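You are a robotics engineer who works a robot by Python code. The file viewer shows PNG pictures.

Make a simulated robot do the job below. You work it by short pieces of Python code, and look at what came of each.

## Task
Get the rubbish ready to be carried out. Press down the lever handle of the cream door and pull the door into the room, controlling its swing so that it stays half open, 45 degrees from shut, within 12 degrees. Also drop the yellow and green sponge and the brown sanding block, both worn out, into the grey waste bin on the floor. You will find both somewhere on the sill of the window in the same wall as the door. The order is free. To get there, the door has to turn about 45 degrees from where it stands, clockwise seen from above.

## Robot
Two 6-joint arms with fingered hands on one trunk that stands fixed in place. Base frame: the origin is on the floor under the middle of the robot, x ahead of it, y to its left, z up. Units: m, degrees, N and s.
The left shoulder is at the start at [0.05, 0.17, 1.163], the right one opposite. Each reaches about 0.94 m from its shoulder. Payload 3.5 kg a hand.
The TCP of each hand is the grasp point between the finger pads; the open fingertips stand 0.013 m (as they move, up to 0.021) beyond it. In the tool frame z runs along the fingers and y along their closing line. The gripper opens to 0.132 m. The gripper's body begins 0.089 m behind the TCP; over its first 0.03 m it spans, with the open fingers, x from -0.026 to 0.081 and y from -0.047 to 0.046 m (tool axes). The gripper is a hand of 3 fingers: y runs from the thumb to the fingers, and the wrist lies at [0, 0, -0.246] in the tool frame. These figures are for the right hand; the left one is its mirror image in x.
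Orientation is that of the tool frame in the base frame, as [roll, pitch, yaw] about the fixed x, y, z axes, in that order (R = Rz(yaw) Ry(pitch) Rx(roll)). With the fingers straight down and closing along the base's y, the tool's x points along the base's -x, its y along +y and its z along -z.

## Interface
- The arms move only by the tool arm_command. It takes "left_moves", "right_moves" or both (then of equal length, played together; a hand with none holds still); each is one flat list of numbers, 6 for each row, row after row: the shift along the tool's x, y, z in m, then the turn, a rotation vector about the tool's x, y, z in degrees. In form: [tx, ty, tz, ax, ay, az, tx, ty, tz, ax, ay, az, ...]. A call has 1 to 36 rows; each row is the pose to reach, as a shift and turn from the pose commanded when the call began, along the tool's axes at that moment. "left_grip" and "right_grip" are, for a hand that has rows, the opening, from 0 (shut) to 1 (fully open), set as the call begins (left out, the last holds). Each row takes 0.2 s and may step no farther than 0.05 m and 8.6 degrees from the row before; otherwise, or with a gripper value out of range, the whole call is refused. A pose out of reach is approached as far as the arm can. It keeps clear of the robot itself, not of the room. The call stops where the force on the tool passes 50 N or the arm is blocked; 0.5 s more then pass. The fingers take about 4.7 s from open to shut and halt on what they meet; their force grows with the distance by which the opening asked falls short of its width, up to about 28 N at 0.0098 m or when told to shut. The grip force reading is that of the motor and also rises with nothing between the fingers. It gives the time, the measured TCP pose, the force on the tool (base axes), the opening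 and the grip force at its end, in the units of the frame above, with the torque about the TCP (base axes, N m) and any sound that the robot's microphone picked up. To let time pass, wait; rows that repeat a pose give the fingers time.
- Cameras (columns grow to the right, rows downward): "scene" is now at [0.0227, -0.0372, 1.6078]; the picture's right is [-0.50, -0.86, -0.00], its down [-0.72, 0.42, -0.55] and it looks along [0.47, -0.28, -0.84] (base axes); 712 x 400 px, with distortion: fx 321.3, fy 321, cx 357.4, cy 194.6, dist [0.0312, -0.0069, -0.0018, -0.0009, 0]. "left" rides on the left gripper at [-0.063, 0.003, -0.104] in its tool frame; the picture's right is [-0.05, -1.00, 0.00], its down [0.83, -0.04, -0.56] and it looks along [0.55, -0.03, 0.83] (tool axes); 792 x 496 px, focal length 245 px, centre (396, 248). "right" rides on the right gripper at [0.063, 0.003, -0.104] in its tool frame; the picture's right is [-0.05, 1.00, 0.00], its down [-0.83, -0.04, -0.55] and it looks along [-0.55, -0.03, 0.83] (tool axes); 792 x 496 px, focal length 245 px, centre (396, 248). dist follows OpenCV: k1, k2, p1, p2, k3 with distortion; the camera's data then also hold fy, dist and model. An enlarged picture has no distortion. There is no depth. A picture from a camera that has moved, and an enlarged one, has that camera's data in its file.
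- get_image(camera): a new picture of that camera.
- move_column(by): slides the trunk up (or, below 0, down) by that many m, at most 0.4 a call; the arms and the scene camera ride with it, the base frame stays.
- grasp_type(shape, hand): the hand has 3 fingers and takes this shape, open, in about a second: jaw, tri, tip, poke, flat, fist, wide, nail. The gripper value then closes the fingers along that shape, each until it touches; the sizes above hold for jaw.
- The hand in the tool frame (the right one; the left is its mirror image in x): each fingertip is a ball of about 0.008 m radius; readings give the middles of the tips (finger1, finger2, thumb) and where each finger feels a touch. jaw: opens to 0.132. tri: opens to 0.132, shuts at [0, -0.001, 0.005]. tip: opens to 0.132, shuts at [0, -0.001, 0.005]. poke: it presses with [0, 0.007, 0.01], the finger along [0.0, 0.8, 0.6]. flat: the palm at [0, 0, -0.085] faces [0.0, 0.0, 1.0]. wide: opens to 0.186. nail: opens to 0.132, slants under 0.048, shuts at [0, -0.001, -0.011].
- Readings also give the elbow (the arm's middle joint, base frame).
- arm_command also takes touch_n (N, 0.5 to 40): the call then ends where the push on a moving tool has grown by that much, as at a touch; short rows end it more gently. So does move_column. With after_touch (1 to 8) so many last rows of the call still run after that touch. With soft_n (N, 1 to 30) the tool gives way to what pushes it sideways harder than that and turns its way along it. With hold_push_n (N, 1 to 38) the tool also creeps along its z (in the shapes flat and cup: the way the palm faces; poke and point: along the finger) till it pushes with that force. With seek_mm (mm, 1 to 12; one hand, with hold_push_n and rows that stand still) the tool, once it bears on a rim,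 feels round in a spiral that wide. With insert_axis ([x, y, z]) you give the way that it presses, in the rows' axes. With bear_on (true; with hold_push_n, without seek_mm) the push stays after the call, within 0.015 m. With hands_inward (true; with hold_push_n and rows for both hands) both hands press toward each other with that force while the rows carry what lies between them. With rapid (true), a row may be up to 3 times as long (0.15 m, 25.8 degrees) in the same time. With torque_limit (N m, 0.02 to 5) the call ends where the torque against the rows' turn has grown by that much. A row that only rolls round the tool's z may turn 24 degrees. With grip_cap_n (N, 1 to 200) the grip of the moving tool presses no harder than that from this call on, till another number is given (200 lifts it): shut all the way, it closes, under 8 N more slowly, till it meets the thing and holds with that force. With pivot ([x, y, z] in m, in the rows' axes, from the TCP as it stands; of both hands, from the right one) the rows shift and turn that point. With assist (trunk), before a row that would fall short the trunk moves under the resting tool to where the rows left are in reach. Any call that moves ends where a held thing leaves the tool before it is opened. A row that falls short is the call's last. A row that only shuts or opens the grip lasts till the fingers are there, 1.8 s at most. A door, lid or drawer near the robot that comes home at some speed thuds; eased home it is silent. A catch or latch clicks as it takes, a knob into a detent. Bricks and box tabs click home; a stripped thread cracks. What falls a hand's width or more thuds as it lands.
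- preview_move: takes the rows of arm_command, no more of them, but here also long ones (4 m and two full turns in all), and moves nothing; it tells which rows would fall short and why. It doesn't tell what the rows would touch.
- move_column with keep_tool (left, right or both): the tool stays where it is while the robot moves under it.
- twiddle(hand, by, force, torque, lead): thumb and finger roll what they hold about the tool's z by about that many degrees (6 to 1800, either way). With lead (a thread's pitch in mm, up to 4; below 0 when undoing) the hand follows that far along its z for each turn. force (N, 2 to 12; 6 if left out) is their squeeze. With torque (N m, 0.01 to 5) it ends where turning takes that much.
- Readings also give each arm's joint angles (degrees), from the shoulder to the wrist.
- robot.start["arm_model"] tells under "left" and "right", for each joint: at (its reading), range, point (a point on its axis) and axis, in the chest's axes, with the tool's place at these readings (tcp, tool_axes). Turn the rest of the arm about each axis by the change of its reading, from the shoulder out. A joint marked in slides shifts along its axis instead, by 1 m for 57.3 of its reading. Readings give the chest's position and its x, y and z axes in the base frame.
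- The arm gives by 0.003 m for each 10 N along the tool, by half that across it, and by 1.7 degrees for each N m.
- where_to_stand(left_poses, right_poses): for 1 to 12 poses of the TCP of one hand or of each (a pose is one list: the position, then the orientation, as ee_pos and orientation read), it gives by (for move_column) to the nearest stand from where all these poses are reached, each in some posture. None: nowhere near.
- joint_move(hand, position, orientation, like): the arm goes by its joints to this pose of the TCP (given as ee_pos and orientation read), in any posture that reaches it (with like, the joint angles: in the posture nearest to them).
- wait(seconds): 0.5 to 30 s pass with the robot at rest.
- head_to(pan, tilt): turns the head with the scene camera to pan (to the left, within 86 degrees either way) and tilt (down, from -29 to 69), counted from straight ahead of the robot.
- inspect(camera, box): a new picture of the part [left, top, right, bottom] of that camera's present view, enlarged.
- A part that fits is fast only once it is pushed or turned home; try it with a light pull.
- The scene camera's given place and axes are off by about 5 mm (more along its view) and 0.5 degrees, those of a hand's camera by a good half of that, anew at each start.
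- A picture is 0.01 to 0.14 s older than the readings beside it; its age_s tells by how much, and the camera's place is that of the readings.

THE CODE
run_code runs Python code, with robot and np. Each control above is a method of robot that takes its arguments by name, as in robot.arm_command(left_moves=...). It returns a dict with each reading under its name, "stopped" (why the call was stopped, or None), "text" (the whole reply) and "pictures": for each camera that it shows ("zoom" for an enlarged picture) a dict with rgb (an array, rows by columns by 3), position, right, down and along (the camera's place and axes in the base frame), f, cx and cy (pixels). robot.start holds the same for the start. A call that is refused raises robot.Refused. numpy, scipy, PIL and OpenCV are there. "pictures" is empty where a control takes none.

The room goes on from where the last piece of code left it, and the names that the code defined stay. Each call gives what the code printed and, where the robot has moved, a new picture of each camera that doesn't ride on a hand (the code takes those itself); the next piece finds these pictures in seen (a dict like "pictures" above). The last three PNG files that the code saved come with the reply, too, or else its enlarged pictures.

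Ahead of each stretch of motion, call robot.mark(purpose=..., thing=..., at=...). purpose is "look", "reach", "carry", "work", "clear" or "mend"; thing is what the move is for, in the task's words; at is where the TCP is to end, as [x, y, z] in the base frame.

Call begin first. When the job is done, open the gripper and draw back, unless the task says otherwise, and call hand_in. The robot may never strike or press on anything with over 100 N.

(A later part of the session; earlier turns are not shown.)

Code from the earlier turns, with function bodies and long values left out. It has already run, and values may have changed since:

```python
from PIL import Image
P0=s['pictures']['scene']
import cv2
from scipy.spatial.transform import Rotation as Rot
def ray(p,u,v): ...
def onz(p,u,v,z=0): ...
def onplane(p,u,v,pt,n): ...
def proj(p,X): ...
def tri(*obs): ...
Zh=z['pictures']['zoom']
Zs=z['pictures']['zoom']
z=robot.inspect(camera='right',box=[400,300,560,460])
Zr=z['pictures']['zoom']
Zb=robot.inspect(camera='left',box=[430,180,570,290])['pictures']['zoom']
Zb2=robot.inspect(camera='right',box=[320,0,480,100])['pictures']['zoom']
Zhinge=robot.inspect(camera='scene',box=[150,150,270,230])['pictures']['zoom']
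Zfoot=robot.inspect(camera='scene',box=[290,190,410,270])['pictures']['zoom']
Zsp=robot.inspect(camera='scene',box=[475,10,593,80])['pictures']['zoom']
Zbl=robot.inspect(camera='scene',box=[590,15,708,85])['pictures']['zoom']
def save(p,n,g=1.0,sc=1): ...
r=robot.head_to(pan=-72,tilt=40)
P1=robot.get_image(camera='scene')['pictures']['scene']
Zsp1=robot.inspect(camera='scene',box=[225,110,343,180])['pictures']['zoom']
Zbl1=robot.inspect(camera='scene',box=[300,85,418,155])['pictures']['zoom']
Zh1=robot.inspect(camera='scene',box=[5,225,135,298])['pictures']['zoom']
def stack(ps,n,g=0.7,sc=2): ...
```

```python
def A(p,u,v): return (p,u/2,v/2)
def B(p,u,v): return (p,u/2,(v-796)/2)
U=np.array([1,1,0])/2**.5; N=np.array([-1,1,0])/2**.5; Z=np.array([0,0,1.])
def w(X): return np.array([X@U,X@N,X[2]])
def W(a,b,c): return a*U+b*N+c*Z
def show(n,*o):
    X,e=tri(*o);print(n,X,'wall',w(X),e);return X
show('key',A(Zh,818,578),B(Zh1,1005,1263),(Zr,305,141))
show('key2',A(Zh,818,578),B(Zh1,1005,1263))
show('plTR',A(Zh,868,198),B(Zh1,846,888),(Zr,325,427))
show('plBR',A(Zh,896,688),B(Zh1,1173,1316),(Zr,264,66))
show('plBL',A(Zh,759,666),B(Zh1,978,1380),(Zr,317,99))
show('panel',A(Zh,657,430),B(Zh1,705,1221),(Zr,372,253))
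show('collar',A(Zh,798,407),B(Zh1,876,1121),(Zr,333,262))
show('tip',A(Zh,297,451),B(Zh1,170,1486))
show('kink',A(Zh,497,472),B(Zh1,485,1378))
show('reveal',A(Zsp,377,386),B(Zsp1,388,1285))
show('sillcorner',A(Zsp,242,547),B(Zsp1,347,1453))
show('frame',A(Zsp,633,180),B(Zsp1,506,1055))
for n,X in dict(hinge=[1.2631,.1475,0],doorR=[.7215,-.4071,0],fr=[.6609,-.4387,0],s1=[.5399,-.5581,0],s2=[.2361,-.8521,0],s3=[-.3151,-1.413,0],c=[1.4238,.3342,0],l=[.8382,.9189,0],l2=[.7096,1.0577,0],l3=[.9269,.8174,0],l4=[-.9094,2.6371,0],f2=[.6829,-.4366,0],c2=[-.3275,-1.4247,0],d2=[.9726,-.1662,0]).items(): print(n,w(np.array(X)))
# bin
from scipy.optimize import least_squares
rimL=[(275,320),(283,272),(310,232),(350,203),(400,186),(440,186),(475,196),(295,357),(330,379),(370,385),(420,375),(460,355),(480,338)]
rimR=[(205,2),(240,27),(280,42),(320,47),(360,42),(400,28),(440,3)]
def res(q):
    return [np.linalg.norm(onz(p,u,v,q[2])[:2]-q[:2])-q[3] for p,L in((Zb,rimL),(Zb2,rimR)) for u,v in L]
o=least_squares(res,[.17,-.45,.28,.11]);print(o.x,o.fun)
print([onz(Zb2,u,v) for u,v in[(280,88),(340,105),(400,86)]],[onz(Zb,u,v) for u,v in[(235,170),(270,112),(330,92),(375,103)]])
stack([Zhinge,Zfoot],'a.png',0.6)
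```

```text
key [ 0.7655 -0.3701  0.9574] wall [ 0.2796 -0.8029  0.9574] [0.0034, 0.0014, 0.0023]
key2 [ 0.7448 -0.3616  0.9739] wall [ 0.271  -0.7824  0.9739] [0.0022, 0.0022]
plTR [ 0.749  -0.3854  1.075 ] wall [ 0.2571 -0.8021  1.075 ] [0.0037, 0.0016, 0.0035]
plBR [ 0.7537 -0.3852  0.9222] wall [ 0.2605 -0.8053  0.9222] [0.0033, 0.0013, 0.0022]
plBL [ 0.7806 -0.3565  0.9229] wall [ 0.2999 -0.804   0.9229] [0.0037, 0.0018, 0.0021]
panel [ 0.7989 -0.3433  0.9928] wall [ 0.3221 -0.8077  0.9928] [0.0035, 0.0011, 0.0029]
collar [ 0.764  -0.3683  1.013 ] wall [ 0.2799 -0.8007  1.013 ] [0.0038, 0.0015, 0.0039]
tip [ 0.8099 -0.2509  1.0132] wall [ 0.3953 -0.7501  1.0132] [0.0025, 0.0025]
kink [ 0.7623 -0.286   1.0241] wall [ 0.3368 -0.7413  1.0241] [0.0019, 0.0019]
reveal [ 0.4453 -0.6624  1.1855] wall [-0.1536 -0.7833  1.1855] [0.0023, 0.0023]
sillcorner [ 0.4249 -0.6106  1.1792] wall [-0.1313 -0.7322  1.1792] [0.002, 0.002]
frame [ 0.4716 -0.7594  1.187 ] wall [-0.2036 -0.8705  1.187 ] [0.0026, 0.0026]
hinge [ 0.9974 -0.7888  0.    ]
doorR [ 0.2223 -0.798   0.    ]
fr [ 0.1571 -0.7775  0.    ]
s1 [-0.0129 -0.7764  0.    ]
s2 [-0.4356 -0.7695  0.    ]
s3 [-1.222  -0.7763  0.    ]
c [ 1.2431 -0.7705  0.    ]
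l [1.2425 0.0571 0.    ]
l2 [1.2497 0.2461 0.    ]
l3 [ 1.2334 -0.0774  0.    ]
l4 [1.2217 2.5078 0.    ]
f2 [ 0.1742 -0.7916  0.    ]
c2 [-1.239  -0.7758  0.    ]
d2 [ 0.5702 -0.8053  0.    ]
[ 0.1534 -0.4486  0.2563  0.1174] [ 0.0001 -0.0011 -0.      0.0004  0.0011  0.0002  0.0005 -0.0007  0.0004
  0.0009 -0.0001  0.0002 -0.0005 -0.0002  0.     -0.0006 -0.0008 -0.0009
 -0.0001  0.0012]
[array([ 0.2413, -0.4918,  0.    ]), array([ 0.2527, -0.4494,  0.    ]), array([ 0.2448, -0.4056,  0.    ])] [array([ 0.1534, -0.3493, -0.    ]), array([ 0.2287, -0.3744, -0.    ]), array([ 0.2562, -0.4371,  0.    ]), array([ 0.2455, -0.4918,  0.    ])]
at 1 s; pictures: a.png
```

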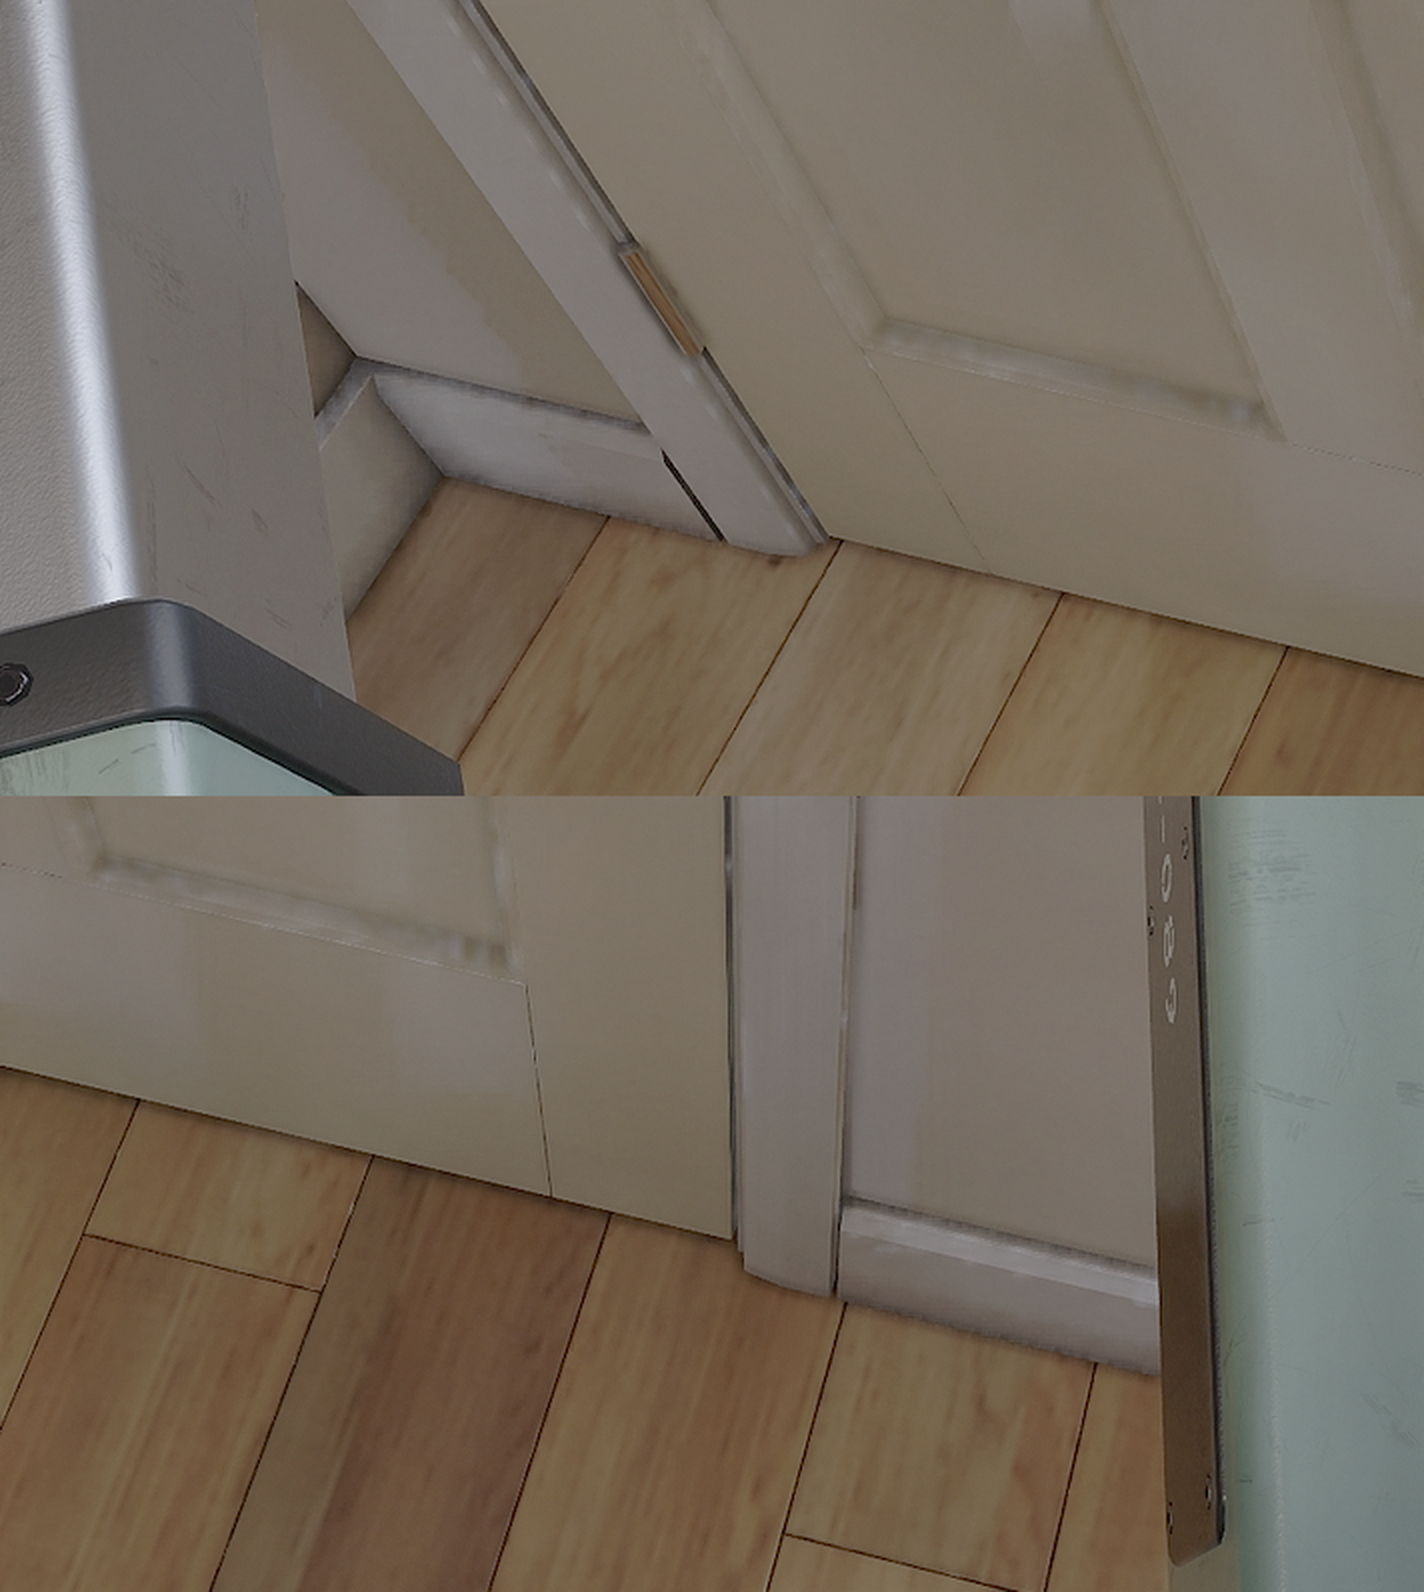

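```python
Zlf=robot.inspect(camera='left',box=[420,20,600,133])['pictures']['zoom']
Zrf=robot.inspect(camera='right',box=[340,90,540,215])['pictures']['zoom']
stack([Zlf,Zrf],'a.png',0.6)
Zft=robot.inspect(camera='scene',box=[105,225,223,291])['pictures']['zoom']
save(Zft,'b.png',0.55,2)
st=robot.get_image(camera='right')
print([k for k in st])
```

```text
['stopped', 'text', 'taken', 'pictures']
at 1 s; pictures: a.png, b.png
```

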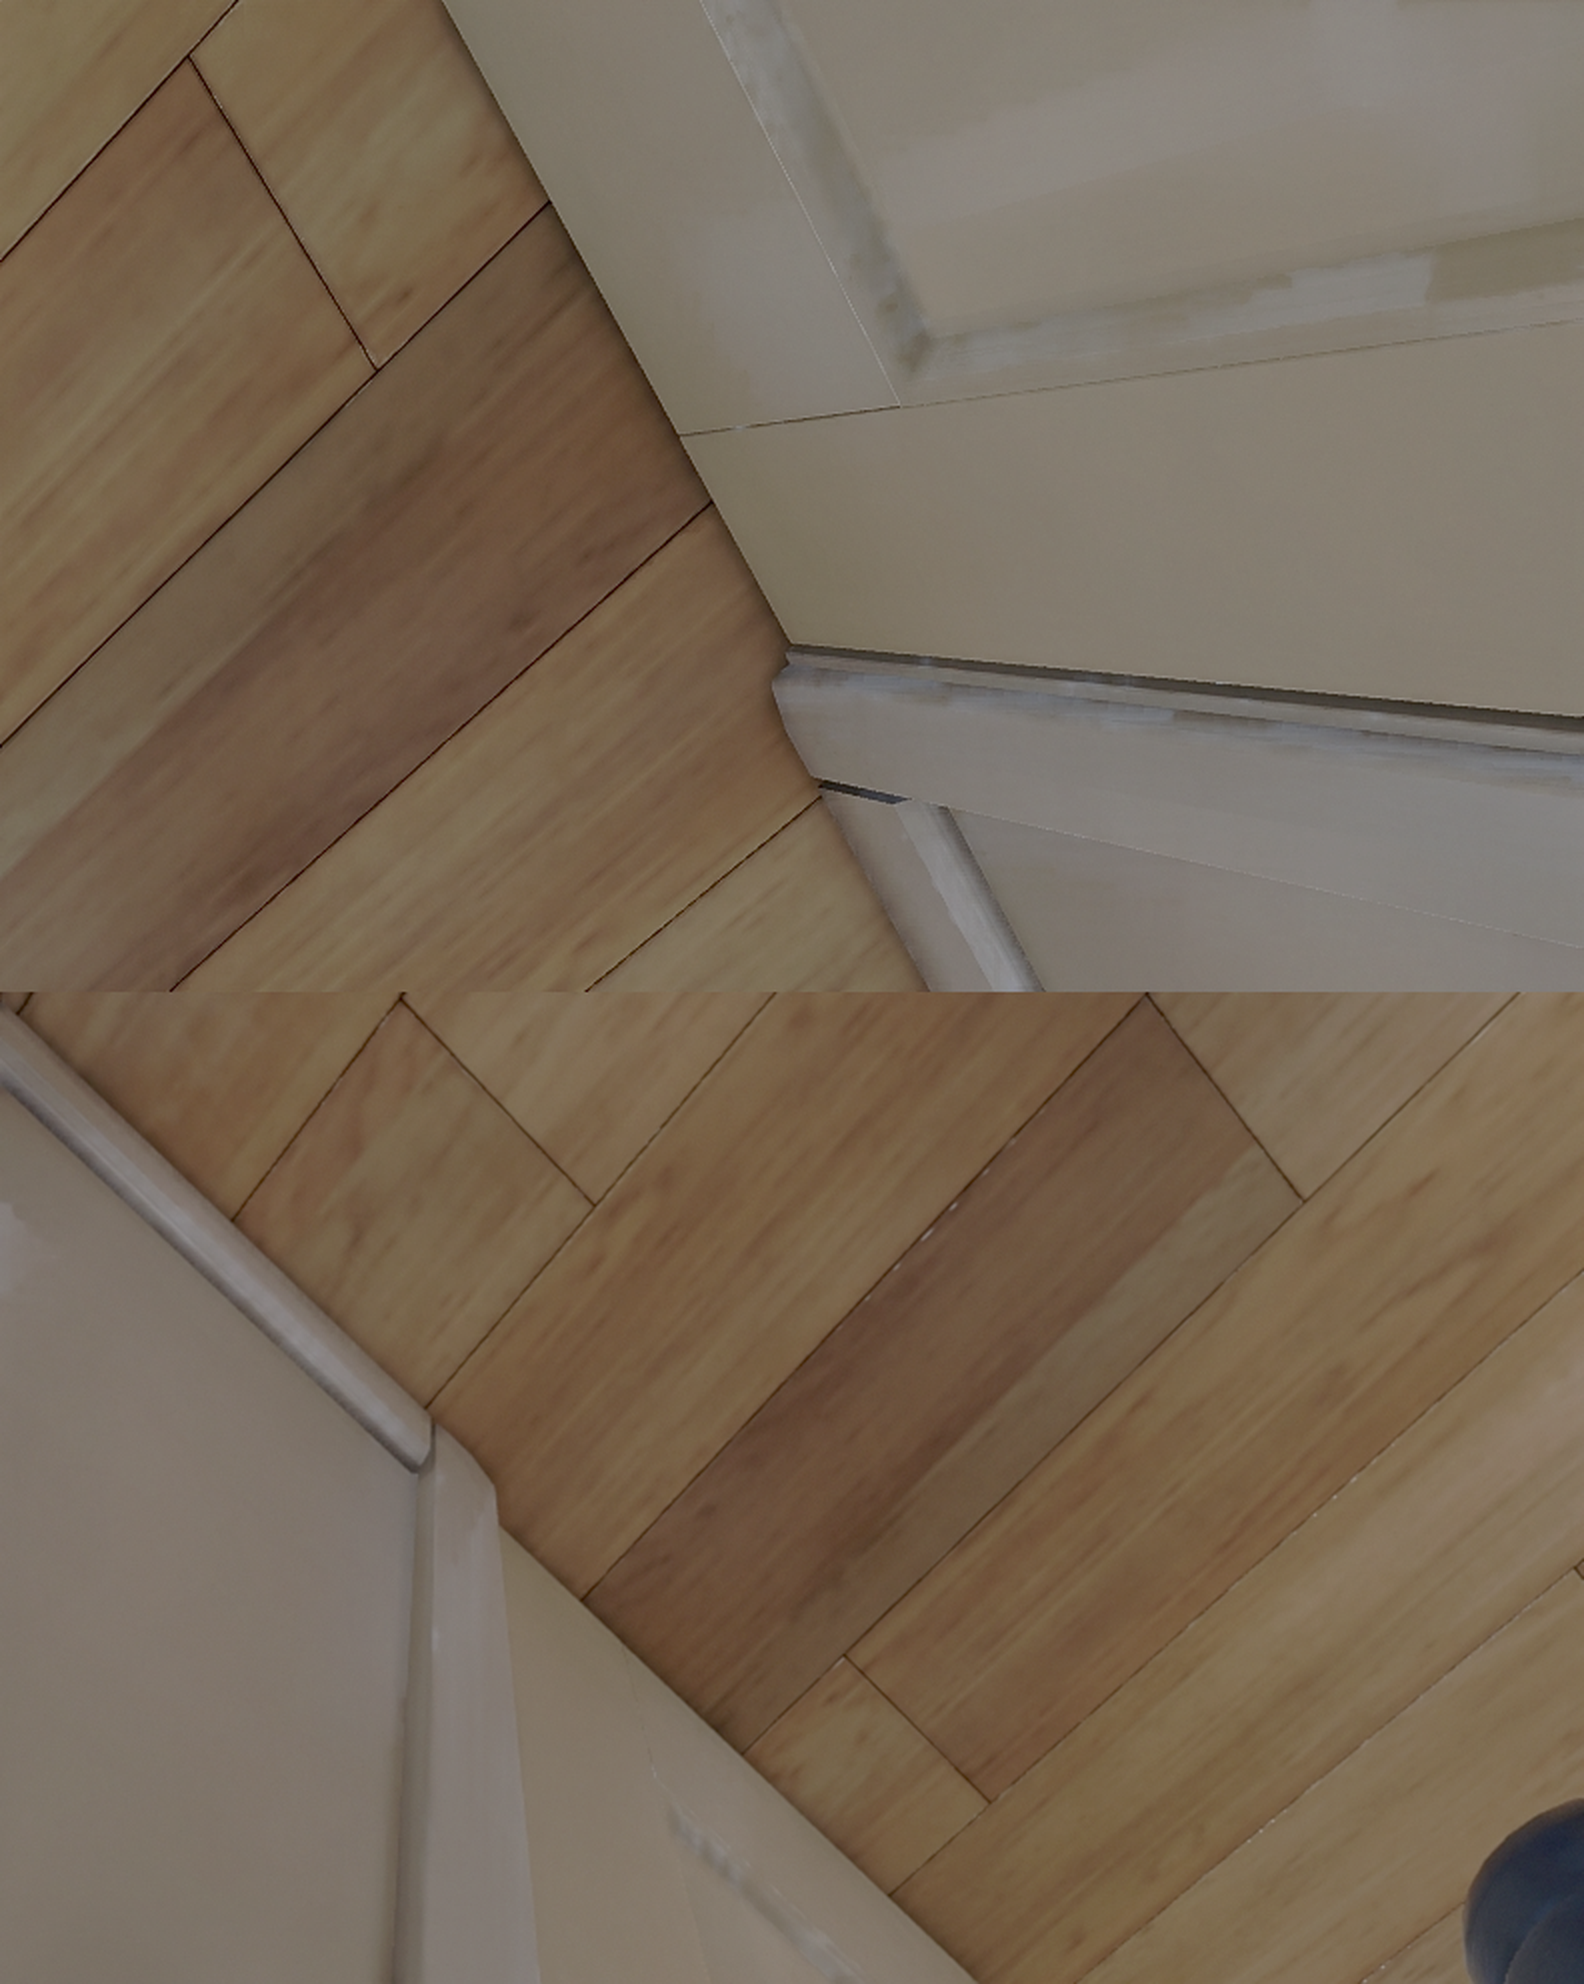

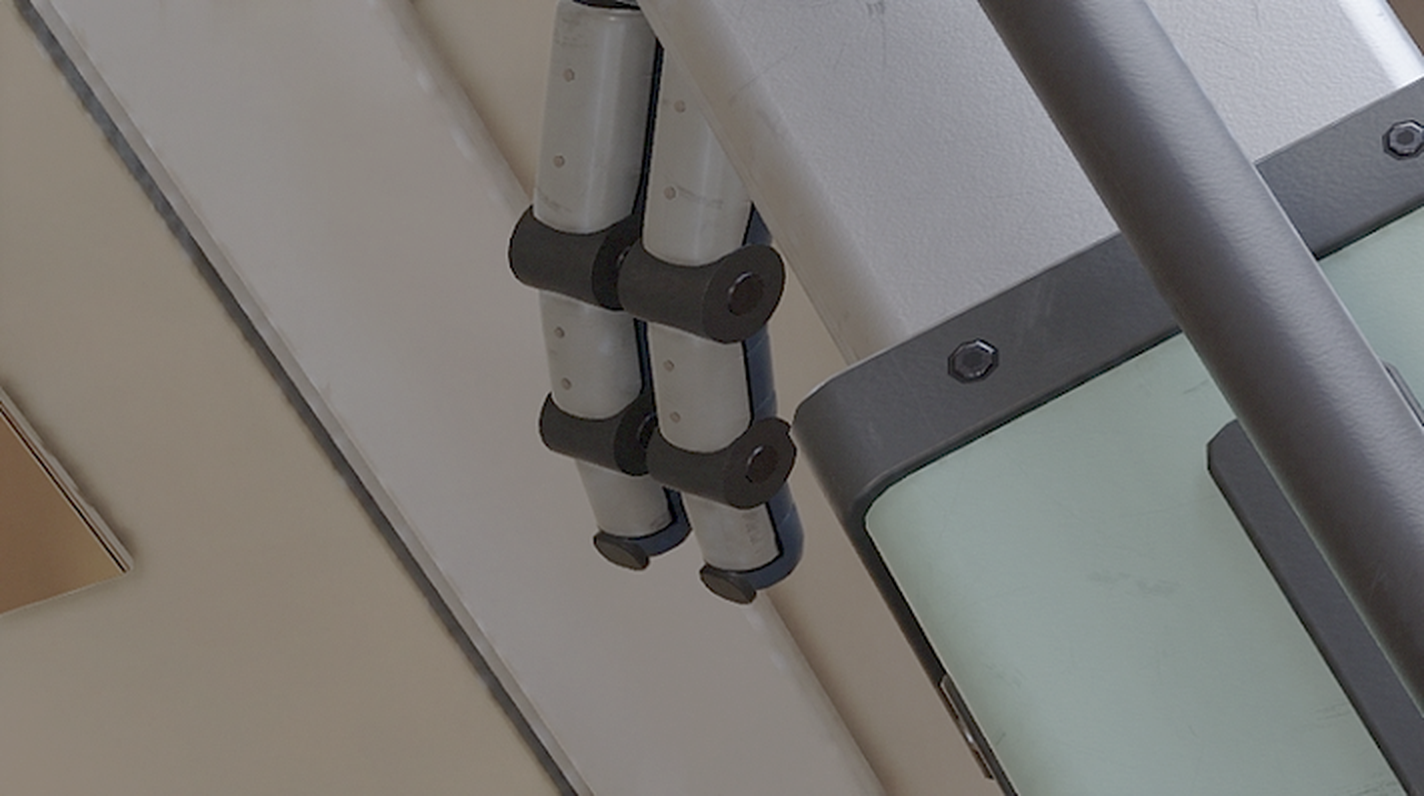

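```python
def B2(p,u,v): return (p,u/2,(v-992)/2)
for p in (P0,Zh,Zs,Zhinge,Zfoot,Zsp,Zbl): p['cam']='s';p['g']='s0'
for p in (P1,Zsp1,Zbl1,Zh1,Zft): p['cam']='s';p['g']='s1'
for p in (P0right,Zr,Zb2,Zrf): p['cam']='r';p['g']='r0'
for p in (P0left,Zb,Zlf): p['cam']='l';p['g']='l0'
Rr0=Rot.from_euler('xyz',[180,0,179.9],degrees=True).as_matrix();pr0=np.array([0.5068,-0.4395,1.0747])
F=dict(
key=[A(Zh,818,578),B(Zh1,1005,1263),(Zr,305,141)],
plTR=[A(Zh,868,198),B(Zh1,846,888),(Zr,325,427)],
plBR=[A(Zh,896,688),B(Zh1,1173,1316),(Zr,264,66)],
plBL=[A(Zh,759,666),B(Zh1,978,1380),(Zr,317,99)],
panel=[A(Zh,657,430),B(Zh1,705,1221)],
tip=[A(Zh,297,451),B(Zh1,170,1486)],
reveal=[A(Zsp,377,386),B(Zsp1,388,1285)],
sillc=[A(Zsp,242,547),B(Zsp1,347,1453)],
frame=[A(Zsp,633,180),B(Zsp1,506,1055)],
f1=[B(Zfoot,86,1234),A(Zlf,189,56),B2(Zrf,991,1803)],
f2=[B(Zfoot,320,1292),A(Zlf,378,371),B2(Zrf,845,1656)],
f3=[B(Zfoot,785,1534),B2(Zrf,595,1205)],
f4=[B(Zfoot,846,1303),A(Zlf,821,798),B2(Zrf,427,1407)],
dcorner=[B(Zfoot,731,1240),A(Zlf,791,644)],
dstile=[B(Zfoot,551,1196),A(Zlf,679,436)],
dpanel=[B(Zfoot,525,984),A(Zlf,900,407),B2(Zrf,654,1775)],
t1=[A(Zft,759,545)],t2=[A(Zft,649,515)],
)
KN=dict(t1=pr0+Rr0@[0.0121,0.074,0.0049],t2=pr0+Rr0@[-0.0123,0.074,0.0053])
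def corr(p,m,g=np.zeros(6)):
    R=np.stack([p['right'],p['down'],p['along']],1);e=m+g
    R2=R@Rot.from_rotvec(e[3:]).as_matrix()
    q=dict(p);q['position']=p['position']+R@e[:3];q['right'],q['down'],q['along']=R2.T
    return q
def BA(F,verbose=True):
    global CAL,GR,PT
    names=list(F);gs=sorted({o[0]['g'] for v in F.values() for o in v})
    X0=[KN[n] if n in KN else tri(*F[n])[0] for n in names]
    def un(x):
        return dict(zip('srl',x[:18].reshape(3,6))),dict(zip(gs,x[18:18+6*len(gs)].reshape(-1,6))),dict(zip(names,x[18+6*len(gs):].reshape(-1,3)))
    def res(x):
        M,G,X=un(x);r=[]
        r+=list(M['s']/[.004,.004,.007,.007,.007,.007])
        for c in'rl': r+=list(M[c]/[.0025,.0025,.004,.004,.004,.004])
        for g in gs: r+=list(G[g]/[.0007,.0007,.0007,.001,.001,.001])
        for n in names:
            for p,u,v in F[n]:
                q=corr(p,M[p['cam']],G[p['g']]);r+=list((proj(q,X[n])[0]-[u,v])/(1.5 if p['f']>500 else .8))
            if n in KN: r+=list((X[n]-KN[n])/.0012)
            if n[0]=='f' and n[1].isdigit(): r.append(X[n][2]/.001)
        r+=list((X['panel']-X['dpanel'])[:2]/.0015);r+=list((X['dstile']-X['dpanel'])[:2]/.001);r+=list((X['plTR']-X['plBR'])[:2]/.001)
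        r.append((X['reveal']-X['frame'])[2]/.003)
        return r
    o=least_squares(res,np.r_[np.zeros(18+6*len(gs)),np.ravel(X0)],x_scale=.003,loss='soft_l1',f_scale=2)
    CAL,GR,PT=un(o.x)
    print('cost',o.cost,len(o.fun)-len(o.x))
    if verbose:
        for c in CAL: print(c,CAL[c])
        for n in names: print(n,PT[n],w(PT[n]))
def C(p): return corr(p,CAL[p['cam']],GR.get(p.get('g'),np.zeros(6)))
BA(F)
```

```text
cost 4.961179825417802 47
s [-0.0013 -0.0022 -0.0017  0.0029  0.0057 -0.0012]
r [ 0.0004  0.     -0.0004  0.0005 -0.0006 -0.0029]
l [ 0.0004  0.0003 -0.0025 -0.0018  0.0006 -0.0001]
key [ 0.7571 -0.3719  0.9656] [ 0.2723 -0.7983  0.9656]
plTR [ 0.7441 -0.3872  1.0796] [ 0.2523 -0.7999  1.0796]
plBR [ 0.7441 -0.3868  0.9322] [ 0.2526 -0.7997  0.9322]
plBL [ 0.7717 -0.3586  0.9318] [ 0.2921 -0.7992  0.9318]
panel [ 0.792  -0.3458  0.9988] [ 0.3155 -0.8046  0.9988]
tip [ 0.8237 -0.2593  1.005 ] [ 0.3991 -0.7658  1.005 ]
reveal [ 0.4482 -0.6711  1.1865] [-0.1576 -0.7915  1.1865]
sillc [ 0.4279 -0.619   1.1798] [-0.1351 -0.7403  1.1798]
frame [ 0.4764 -0.772   1.1866] [-0.209  -0.8828  1.1866]
f1 [ 0.908  -0.1116 -0.    ] [ 0.5631 -0.721  -0.    ]
f2 [ 0.8095 -0.2098  0.    ] [ 0.4241 -0.7208  0.    ]
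f3 [ 0.559  -0.3598 -0.    ] [ 0.1409 -0.6497 -0.    ]
f4 [ 0.657  -0.4563 -0.    ] [ 0.1419 -0.7872 -0.    ]
dcorner [ 0.7186 -0.4191  0.0085] [ 0.2117 -0.8045  0.0085]
dstile [ 0.7923 -0.3455  0.0098] [ 0.3159 -0.8046  0.0098]
dpanel [ 0.792  -0.3457  0.2378] [ 0.3156 -0.8045  0.2378]
t1 [ 0.4948 -0.3657  1.0699] [ 0.0913 -0.6084  1.0699]
t2 [ 0.5189 -0.3654  1.0691] [ 0.1085 -0.6253  1.0691]
at 1 s; pictures: none, as the robot has not moved
```

```python
def pn(o,n): return w(onplane(C(o[0]),o[1],o[2],N*n,N))
def pz(o,z): return w(onz(C(o[0]),o[1],o[2],z))
print('door bottom hinge side',pz(A(Zhinge,829,537),0.009),pz(A(Zhinge,1420,679),0.009))
print('hinge',pn(A(Zhinge,630,250),-0.798),pn(A(Zhinge,694,351),-0.798))
print('collar',pn(A(Zh,798,407),-0.793),pn(B(Zh1,876,1121),-0.793))
for z in(1.015,1.02):
  print(z,'tip',pz(A(Zh,297,451),z),'kink',pz(A(Zh,497,472),z),'near',pz(A(Zh,670,516),z),'neck',pz(A(Zh,775,470),z))
print('elbow',w(tri((C(Zh),745/2,515/2),(C(Zh1),850/2,(1265-796)/2),(C(Zr),432,214))[0]))
zs=1.185
print('sponge bottom',[pz(A(Zsp,*q),zs) for q in[(412,512),(915,635)]])
for zt in(1.215,1.22): print('sponge top',[pz(A(Zsp,*q),zt) for q in[(474,360),(997,482),(1026,305),(522,197)]])
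print('block bottom',[pz(A(Zbl,*q),zs) for q in[(436,565),(800,690)]])
for zt in(1.215,1.22): print('block top',[pz(A(Zbl,*q),zt) for q in[(538,432),(908,552),(1003,275),(661,170)]])
# arm model
AM=robot.start['arm_model']
def fk(h,q,chest):
    m=AM[h];R=np.eye(3);t=np.zeros(3)
    for i in range(7):
        a=np.array(m['axis'][i]);d=np.radians(q[i]-m['at'][i]);p=np.array(m['point'][i])
        if m['slides'][i]: Ri=np.eye(3);ti=a*d
        else: Ri=Rot.from_rotvec(a*d).as_matrix();ti=p-Ri@p
        t=t+R@ti;R=R@Ri
    return chest+t+R@m['tcp'],R@np.array(m['tool_axes']).T
def ik(h,p,R,q0,dz=0):
    ch=np.array([0.0005,-0.001,1.162+dz]);idx=[0,1,3,4,5,6]
    def f(x):
        q=np.zeros(7);q[idx]=x;a,b=fk(h,q,ch)
        return np.r_[(a-p)*3,Rot.from_matrix(b@R.T).as_rotvec()]
    o=least_squares(f,np.array(q0,float)[idx],method='lm');q=np.zeros(7);q[idx]=o.x;return q
def rv(a,d): return Rot.from_rotvec(np.array(a,float)*np.radians(d)).as_matrix()
def frame(z,y):
    z=z/np.linalg.norm(z);y=y-(y@z)*z;y/=np.linalg.norm(y);return np.stack([np.cross(y,z),y,z],1)
def chain(h,poses,q0,dz=0,every=1):
    q=q0;rg=np.array(AM[h]['range'])
    for i,(p,R) in enumerate(poses):
        qn=ik(h,p,R,q,dz);st=np.abs(qn-q).max();q=qn
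        bad=[j for j in(0,1,3,4,5,6) if not rg[j,0]<=q[j]<=rg[j,1]]
        if i%every==0 or bad or i==len(poses)-1: print(i,p.round(3),q.round(1),'step %.0f'%st,'BAD %s'%bad if bad else '')
    return q
def eul(R): return Rot.from_matrix(R).as_euler('xyz',degrees=True)
def pose(r,h): return np.array(r[h+'_ee_pos']),Rot.from_euler('xyz',r[h+'_orientation'],degrees=True).as_matrix()
last=r
```

```text
door bottom hinge side [ 0.9906 -0.8042  0.009 ] [ 0.62   -0.8033  0.009 ]
hinge [ 0.9904 -0.798   0.2971] [ 0.992  -0.798   0.2068]
collar [ 0.2719 -0.793   1.0226] [ 0.2721 -0.793   1.0216]
1.015 tip [ 0.3921 -0.7534  1.015 ] kink [ 0.3407 -0.7586  1.015 ] near [ 0.2934 -0.7536  1.015 ] neck [ 0.2736 -0.7774  1.015 ]
1.02 tip [ 0.3887 -0.7474  1.02  ] kink [ 0.3377 -0.7526  1.02  ] near [ 0.2908 -0.7477  1.02  ] neck [ 0.2712 -0.7712  1.02  ]
elbow [ 0.2723 -0.7497  1.0218]
sponge bottom [array([-0.1651, -0.752 ,  1.185 ]), array([-0.2573, -0.7368,  1.185 ])]
sponge top [array([-0.1651, -0.7543,  1.215 ]), array([-0.2573, -0.7392,  1.215 ]), array([-0.2672, -0.8006,  1.215 ]), array([-0.1744, -0.8142,  1.215 ])]
sponge top [array([-0.1631, -0.7453,  1.22  ]), array([-0.2542, -0.7304,  1.22  ]), array([-0.2639, -0.7911,  1.22  ]), array([-0.1723, -0.8044,  1.22  ])]
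block bottom [array([-0.4018, -0.7749,  1.185 ]), array([-0.4599, -0.7521,  1.185 ])]
block top [array([-0.3992, -0.7704,  1.215 ]), array([-0.4556, -0.7489,  1.215 ]), array([-0.4945, -0.8473,  1.215 ]), array([-0.4393, -0.8692,  1.215 ])]
block top [array([-0.3943, -0.7612,  1.22  ]), array([-0.4499, -0.74  ,  1.22  ]), array([-0.4883, -0.8371,  1.22  ]), array([-0.4338, -0.8587,  1.22  ])]
at 1 s; pictures: none, as the robot has not moved
```

```python
HINGE=W(0.991,-0.798,0);SP=W(0.272,-0.749,1.022);BAR=W(0.354,-0.749,1.022)
def interp(a,b,s):
    return a[0]+(b[0]-a[0])*s, a[1]@Rot.from_rotvec(Rot.from_matrix(a[1].T@b[1]).as_rotvec()*s).as_matrix()
def sample(f,dp=0.04,da=7.5,ramp=2.0,n=None):
    S=np.linspace(0,1,301);Ps=[f(s) for s in S]
    c=[max(np.linalg.norm(b[0]-a[0])/dp,np.degrees(Rot.from_matrix(a[1].T@b[1]).magnitude())/da)+1e-9 for a,b in zip(Ps,Ps[1:])]
    c=np.r_[0,np.cumsum(c)];n=n or int(np.ceil(c[-1]+ramp))
    t=np.linspace(0,n,n*20+1);v=np.minimum(1,np.minimum(t,n-t)/ramp);x=np.r_[0,np.cumsum((v[1:]+v[:-1])/2)];x/=x[-1]
    return [f(np.interp(x[20*k]*c[-1],c,S)) for k in range(1,n+1)]
def doorpose(G,lev,ang):
    R1=rv(N,lev);p=SP+R1@(G[0]-SP);R=R1@G[1]
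    R2=rv(Z,-ang);return HINGE+R2@(p-HINGE),R2@R
print(rv(N,30)@U)
CMD={h:pose(last,h) for h in('left','right')}
def rows(h,poses):
    p0,R0=CMD[h];return [float(x) for p,R in poses for x in np.r_[R0.T@(p-p0),np.degrees(Rot.from_matrix(R0.T@R).as_rotvec())]]
for flip in(0,180):
    t=np.radians(25);z=-N*np.cos(t)-Z*np.sin(t)
    RG=frame(z,Z)@rv([0,1,0],7)@rv([0,0,1],flip)
    G=(BAR+RG[:,2]*0.007,RG);PRE=(G[0]-RG[:,2]*0.07,RG)
    print(flip,RG[:,2])
    q=chain('left',sample(lambda s:interp(CMD['left'],PRE,s)),last['left_joint angles'],every=3)
    q=chain('left',[G]+[doorpose(G,l,0) for l in(15,30,45)]+[doorpose(G,45,5),doorpose(G,20,8),doorpose(G,0,10)]+[doorpose(G,0,a) for a in(20,30,40,45)],q)
```

```text
[ 0.6124  0.6124 -0.5   ]
0 [ 0.7223 -0.5499 -0.4195]
0 [0.662 0.037 1.075] [ -12.6  104.3    0.    12.7   -0.8 -103.5  100.8] step 1 
3 [ 0.673 -0.005  1.071] [-18.6 103.8   0.   11.5  -7.7 -93.8  89.3] step 4 
6 [ 0.684 -0.05   1.067] [-24.  102.3   0.   10.1 -13.7 -81.6  77.1] step 4 
9 [ 0.696 -0.095  1.063] [-27.9  99.8   0.    8.8 -17.6 -67.8  64.2] step 5 
12 [ 0.707 -0.14   1.058] [-30.1  96.5   0.    7.9 -18.3 -52.8  49. ] step 5 
15 [ 0.719 -0.185  1.054] [-30.4  92.9   0.    7.7 -12.5 -37.9  27.9] step 8 
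18 [ 0.731 -0.23   1.05 ] [-29.4  89.7   0.    8.5   7.5 -26.7  -7.5] step 14 
20 [ 0.734 -0.245  1.048] [-28.8  88.9   0.    9.   18.3 -25.1 -23.5] step 4 
0 [ 0.785 -0.283  1.019] [-29.7  86.4   0.   12.7  18.4 -22.4 -23.5] step 4 
1 [ 0.782 -0.286  0.998] [-27.6  84.9   0.   13.2  35.9 -26.3 -27.2] step 18 
2 [ 0.776 -0.292  0.978] [-26.   83.    0.   13.7  50.6 -30.4 -27.9] step 15 
3 [ 0.766 -0.302  0.961] [-25.   80.7   0.   14.1  63.3 -34.4 -26.7] step 13 
4 [ 0.73  -0.257  0.961] [-21.1  80.2   0.   11.9  67.2 -42.1 -33.4] step 8 
5 [ 0.726 -0.216  0.991] [-20.4  83.7   0.    9.7  55.3 -38.2 -46.4] step 13 
6 [ 0.719 -0.193  1.019] [-21.   85.8   0.    7.8  48.2 -32.6 -58.3] step 12 
7 [ 0.67  -0.094  1.019] [ -8.6  85.4   0.    4.9  61.5 -50.9 -78.1] step 20 
8 [0.639 0.013 1.019] [  5.7  85.4   0.    5.   65.4 -72.6 -90.2] step 22 
9 [0.628 0.124 1.019] [ 18.1  85.8   0.    7.8  64.8 -93.1 -99.3] step 20 
10 [0.629 0.179 1.019] [  22.9   86.1    0.    10.1   63.6 -102.  -103.3] step 9 
180 [ 0.7223 -0.5499 -0.4195]
0 [0.663 0.034 1.075] [ -12.1  104.2    0.    12.8    1.1 -103.3  103.2] step 1 
3 [ 0.681 -0.037  1.068] [-13.7 103.    0.   11.5  12.1 -89.3 117. ] step 6 
6 [ 0.701 -0.115  1.061] [-17.3  99.4   0.    9.8  19.8 -68.8 129.9] step 7 
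9 [ 0.721 -0.193  1.053] [-23.5  93.6   0.    8.7  22.6 -43.5 143.1] step 9 
12 [ 0.734 -0.245  1.048] [-28.8  88.9   0.    9.   18.3 -25.1 156.5] step 2 
0 [ 0.785 -0.283  1.019] [-29.7  86.4   0.   12.7  18.4 -22.4 156.5] step 4 
1 [ 0.782 -0.286  0.998] [-27.6  84.9   0.   13.2  35.9 -26.3 152.8] step 18 
2 [ 0.776 -0.292  0.978] [-26.   83.    0.   13.7  50.5 -30.4 152.1] step 15 
3 [ 0.766 -0.302  0.961] [-25.   80.7   0.   14.1  63.3 -34.4 153.3] step 13 
4 [ 0.73  -0.257  0.961] [-21.1  80.2   0.   11.9  67.2 -42.1 146.6] step 8 
5 [ 0.726 -0.216  0.991] [-20.4  83.7   0.    9.7  55.3 -38.2 133.6] step 13 
6 [ 0.719 -0.193  1.019] [-21.   85.8   0.    7.8  48.2 -32.6 121.8] step 12 
7 [ 0.67  -0.094  1.019] [ -8.6  85.4   0.    5.   61.5 -50.9 102. ] step 20 
8 [0.639 0.013 1.019] [  5.7  85.4   0.    5.   65.4 -72.6  89.8] step 22 
9 [0.628 0.124 1.019] [ 18.1  85.9   0.    7.8  64.8 -93.1  80.7] step 20 
10 [0.629 0.179 1.019] [  22.9   86.1    0.    10.1   63.6 -102.    76.7] step 9
at 1 s; pictures: none, as the robot has not moved
```

```python
def brief(r,h):
    print('t',r['clock'],'stopped',r['stopped'])
    for k in r:
        if k.startswith(h+'_') and 'elbow' not in k and 'shape' not in k: print('  ',k,r[k])
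    for k in r:
        if not k.startswith(('left_','right_','chest','head')) and k not in('text','pictures','stopped','clock'): print('  ',k,r[k])
def go(h,poses,grip=None,**kw):
    global last
    a={h+'_moves':rows(h,poses)}
    if grip is not None: a[h+'_grip']=float(grip)
    r=robot.arm_command(**a,**kw);last=r
    CMD[h]=poses[-1] if r['stopped'] is None else pose(r,h)
    brief(r,h);m=pose(r,h)
    print('   err',m[0]-poses[-1][0],np.degrees(Rot.from_matrix(m[1]@poses[-1][1].T).as_rotvec()).round(1))
    return r
gid=[0]
def pic(c,box=None,g=None):
    p=robot.get_image(camera=c)['pictures'][c] if box is None else robot.inspect(camera=c,box=box)['pictures']['zoom']
    p['cam']=c[0];p['g']=g;return p
RG=frame(z,Z)@rv([0,1,0],7)
G=(BAR+RG[:,2]*0.007,RG);PRE=(G[0]-RG[:,2]*0.06,RG)
path=sample(lambda s:interp(CMD['left'],PRE,s),da=8.2)
print(robot.preview_move(left_moves=rows('left',path+[G]+[doorpose(G,l,0) for l in(20,45)]+[doorpose(G,45,5),doorpose(G,0,10)]+[doorpose(G,0,a) for a in(20,30,40,46)]))['text'])
robot.mark(purpose='look',thing='lever handle of the cream door',at=CMD['left'][0].tolist())
robot.head_to(pan=-10,tilt=48)
robot.mark(purpose='reach',thing='lever handle of the cream door',at=PRE[0].tolist())
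go('left',path,grip=0.42)
L1=pic('left',g='l1');save(L1,'a.png',0.6,2)
print(proj(C(L1),[BAR,SP,PT['key'],PT['plTR'],PT['plBR'],PT['plBL'],PT['panel']])*2)
```

```text
every row is in reach
left fingertips at the last pose, as now bent (base frame): [[0.618, 0.153, 1.083], [0.642, 0.156, 1.084], [0.631, 0.218, 0.949]]
t 8.0 stopped None
   left_ee_pos [0.7411, -0.2494, 1.0446]
   left_orientation [114.7, -3.0, 51.6]
   left_contact_force [0.3, -0.3, -0.5]
   left_moment [0.02, 0.0, -0.01]
   left_gripper_width 0.0549
   left_grip_force 0.2
   left_fingertips [[-0.0122, 0.0354, 0.0052], [0.0119, 0.0351, 0.0048], [-0.0002, -0.0369, 0.0044]]
   left_joint angles [-29.0, 88.5, 0.0, 9.5, 18.0, -24.4, -23.2]
   left joints allow a turn about the tool's z of [150.0, -190.0]
   trunk travel left (down, up) [-0.648, 0.062]
   err [-0.0006  0.0008  0.0004] [-0.  -0.1  0.2]
[[790.5661 386.8176]
 [808.0946  70.7817]
 [893.5385  77.8403]
 [501.7268 -60.7891]
 [984.4285   7.0982]
 [954.7963 148.7911]
 [790.9472 219.8456]]
at 8 s; pictures: scene, a.png
```

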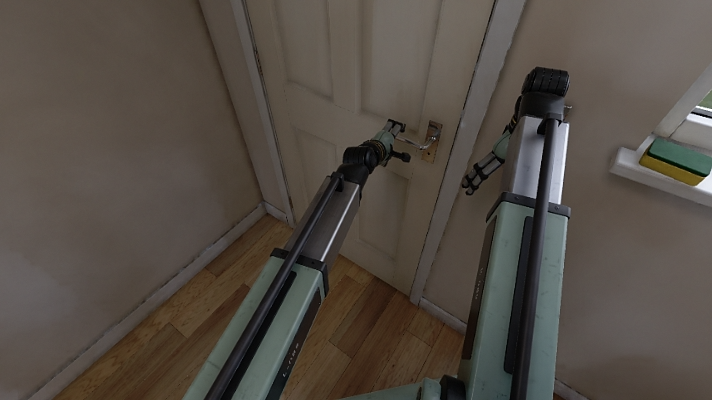

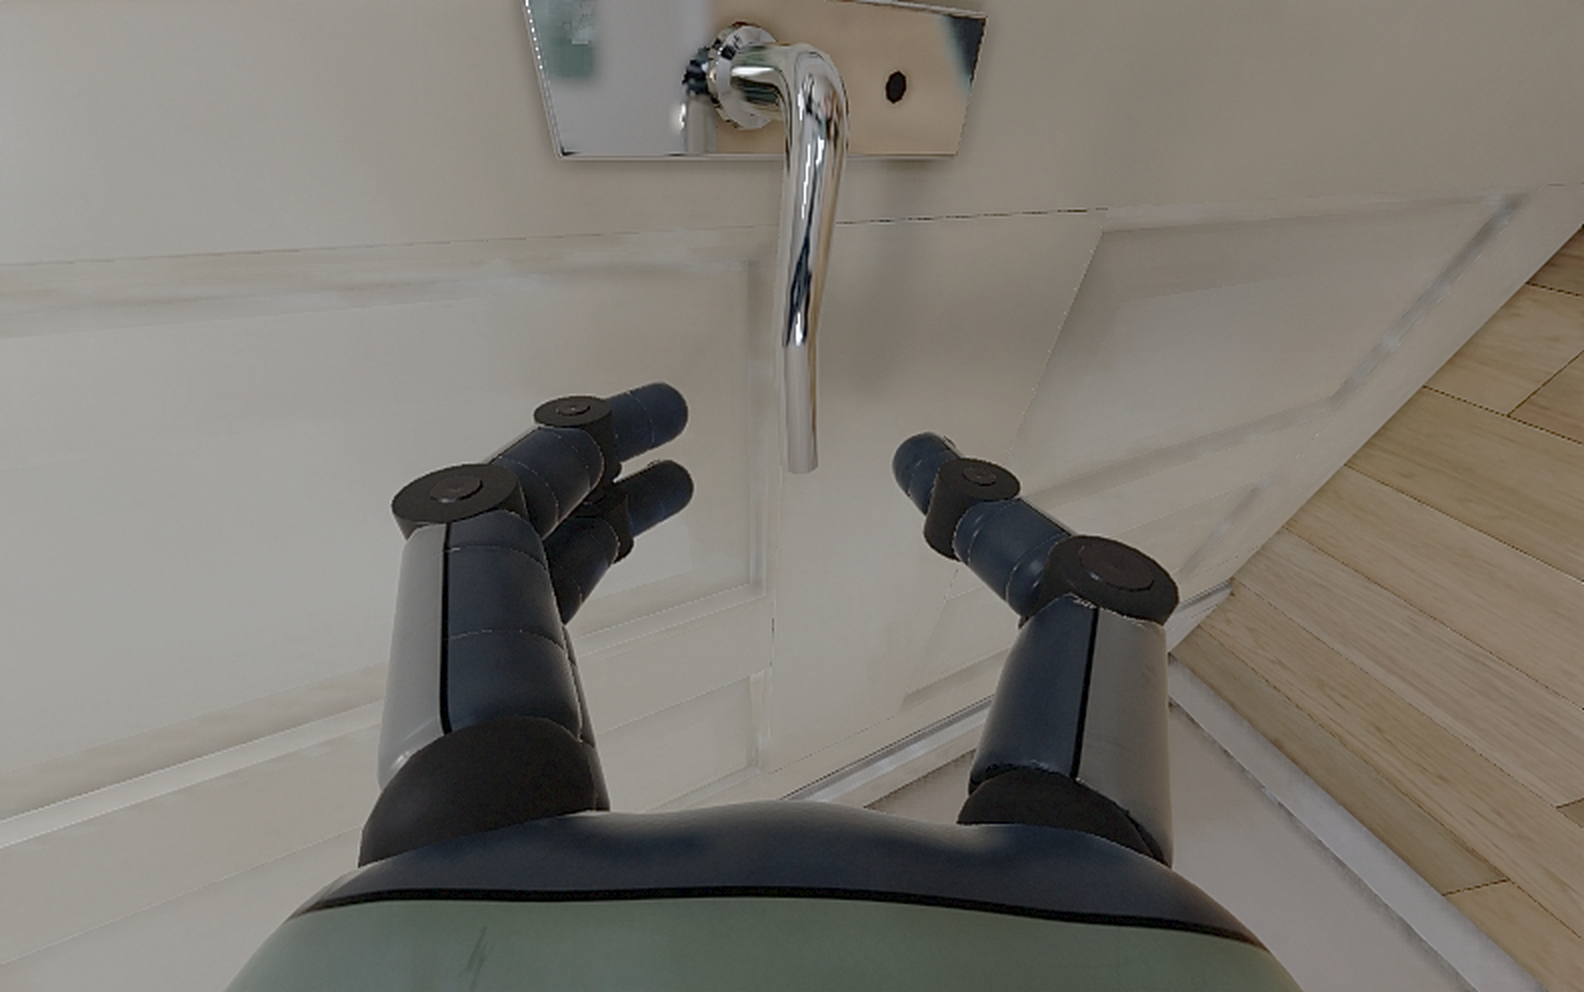

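```python
F['key'].append(A(L1,896,87));F['plBR'].append(A(L1,986,15));F['plBL'].append(A(L1,956,155));F['tip'].append(A(L1,802,466))
F['plTL']=[A(Zh,709,174),B(Zh1,621,953),A(L1,559,157)]
F['kink']=[A(Zh,497,472),B(Zh1,485,1378),A(L1,798,335)]
F['collar']=[A(Zh,798,407),B(Zh1,876,1121),A(L1,752,77)]
BA(F)
print('hinge',pn(A(Zhinge,630,250),-0.798),pz(A(Zhinge,829,537),0.009))
print('elbow',w(tri((C(Zh),745/2,515/2),(C(Zh1),850/2,(1265-796)/2),(C(Zr),432,214),A(C(L1),812,85))[0]))
S2=pic('scene',g='s2');S2z=pic('scene',[250,190,450,315],g='s2');save(S2z,'a.png',0.6,2)
```

```text
cost 10.825667505769806 64
s [-0.0005 -0.0025 -0.0009  0.0028  0.0043 -0.0023]
r [ 0.0004  0.0002  0.0005  0.0006 -0.0003 -0.0023]
l [-0.0007 -0.0002 -0.0034 -0.0016 -0.0002  0.0016]
key [ 0.7589 -0.3719  0.9642] [ 0.2736 -0.7996  0.9642]
plTR [ 0.7453 -0.3872  1.0787] [ 0.2532 -0.8007  1.0787]
plBR [ 0.7452 -0.3867  0.9312] [ 0.2535 -0.8004  0.9312]
plBL [ 0.7732 -0.3585  0.9306] [ 0.2933 -0.8002  0.9306]
panel [ 0.7923 -0.3453  0.9986] [ 0.3161 -0.8044  0.9986]
tip [ 0.8113 -0.2556  1.014 ] [ 0.3929 -0.7544  1.014 ]
reveal [ 0.4523 -0.6756  1.1829] [-0.1579 -0.7976  1.1829]
sillc [ 0.4316 -0.6228  1.1765] [-0.1352 -0.7456  1.1765]
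frame [ 0.4809 -0.7772  1.183 ] [-0.2095 -0.8897  1.183 ]
f1 [ 0.9087 -0.1111 -0.0001] [ 0.564  -0.7211 -0.0001]
f2 [ 0.81   -0.2092  0.    ] [ 0.4249 -0.7207  0.    ]
f3 [ 0.5595 -0.3593 -0.    ] [ 0.1416 -0.6497 -0.    ]
f4 [ 0.6572 -0.4556  0.    ] [ 0.1426 -0.7869  0.    ]
dcorner [ 0.7187 -0.4182  0.0092] [ 0.2125 -0.8039  0.0092]
dstile [ 0.7926 -0.3449  0.0099] [ 0.3166 -0.8044  0.0099]
dpanel [ 0.7923 -0.3451  0.2378] [ 0.3162 -0.8043  0.2378]
t1 [ 0.4948 -0.3656  1.0699] [ 0.0914 -0.6084  1.0699]
t2 [ 0.519  -0.3653  1.069 ] [ 0.1086 -0.6253  1.069 ]
plTL [ 0.7739 -0.3588  1.0781] [ 0.2936 -0.801   1.0781]
kink [ 0.7693 -0.293   1.0206] [ 0.3368 -0.7511  1.0206]
collar [ 0.7555 -0.3689  1.0197] [ 0.2734 -0.795   1.0197]
hinge [ 0.9926 -0.798   0.2948] [ 0.9912 -0.8029  0.009 ]
elbow [ 0.2733 -0.7505  1.0209]
at 8 s; pictures: a.png
```

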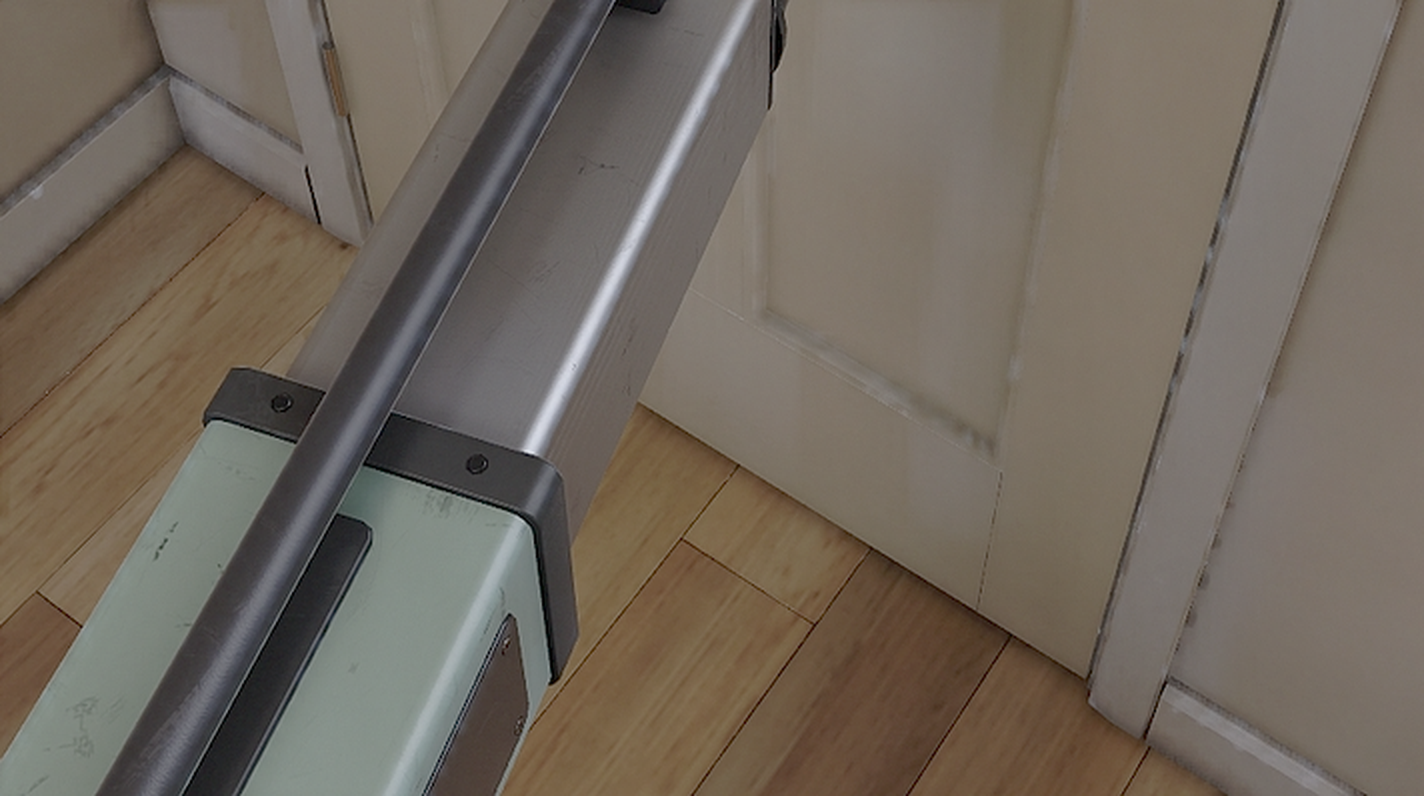

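```python
HINGE=W(0.9925,-0.799,0);SP=W(0.2734,-0.751,1.020);BAR=W(0.354,-0.752,1.019)
G=(BAR+RG[:,2]*0.008,RG)
robot.mark(purpose='reach',thing='lever handle of the cream door',at=G[0].tolist())
go('left',sample(lambda s:interp(CMD['left'],G,s),dp=0.02,ramp=1.5))
go('left',[G],grip=0)
L2=pic('left');save(L2,'a.png',0.6,1)
```

```text
t 9.5 stopped None
   left_ee_pos [0.7885, -0.2864, 1.0156]
   left_orientation [114.7, -3.0, 51.6]
   left_contact_force [-1.4, 0.1, -0.3]
   left_moment [0.03, 0.01, 0.01]
   left_gripper_width 0.0549
   left_grip_force 0.0
   left_fingertips [[-0.0122, 0.0354, 0.0052], [0.0119, 0.0351, 0.0048], [-0.0002, -0.0369, 0.0044]]
   left_joint angles [-29.7, 86.2, 0.0, 13.0, 18.0, -22.0, -23.1]
   left joints allow a turn about the tool's z of [150.0, -190.0]
   trunk travel left (down, up) [-0.648, 0.062]
   err [ 0.0007 -0.0006 -0.    ] [-0.  -0.1  0.2]
t 12.1 stopped None
   left_ee_pos [0.7907, -0.2861, 1.0126]
   left_orientation [114.8, -3.0, 51.5]
   left_contact_force [0.0, -1.3, -3.4]
   left_mean force [0.12, -0.08, -0.25]
   left_moment [-0.05, -0.08, -0.03]
   left_gripper_width 0.0001
   left_grip_force 28.1
   left_fingertips [[-0.0113, 0.0006, 0.0019], [0.0114, 0.0019, 0.0017], [-0.0003, -0.0048, 0.0024]]
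   left_touch [None, None, [0.0001, -0.003, -0.0039]]
   left_joint angles [-29.8, 86.0, 0.0, 13.0, 18.2, -21.8, -23.3]
   left joints allow a turn about the tool's z of [150.0, -190.0]
   trunk travel left (down, up) [-0.648, 0.062]
   err [ 0.0029 -0.0003 -0.003 ] [ 0.  -0.1  0.1]
at 12 s; pictures: scene, a.png
```

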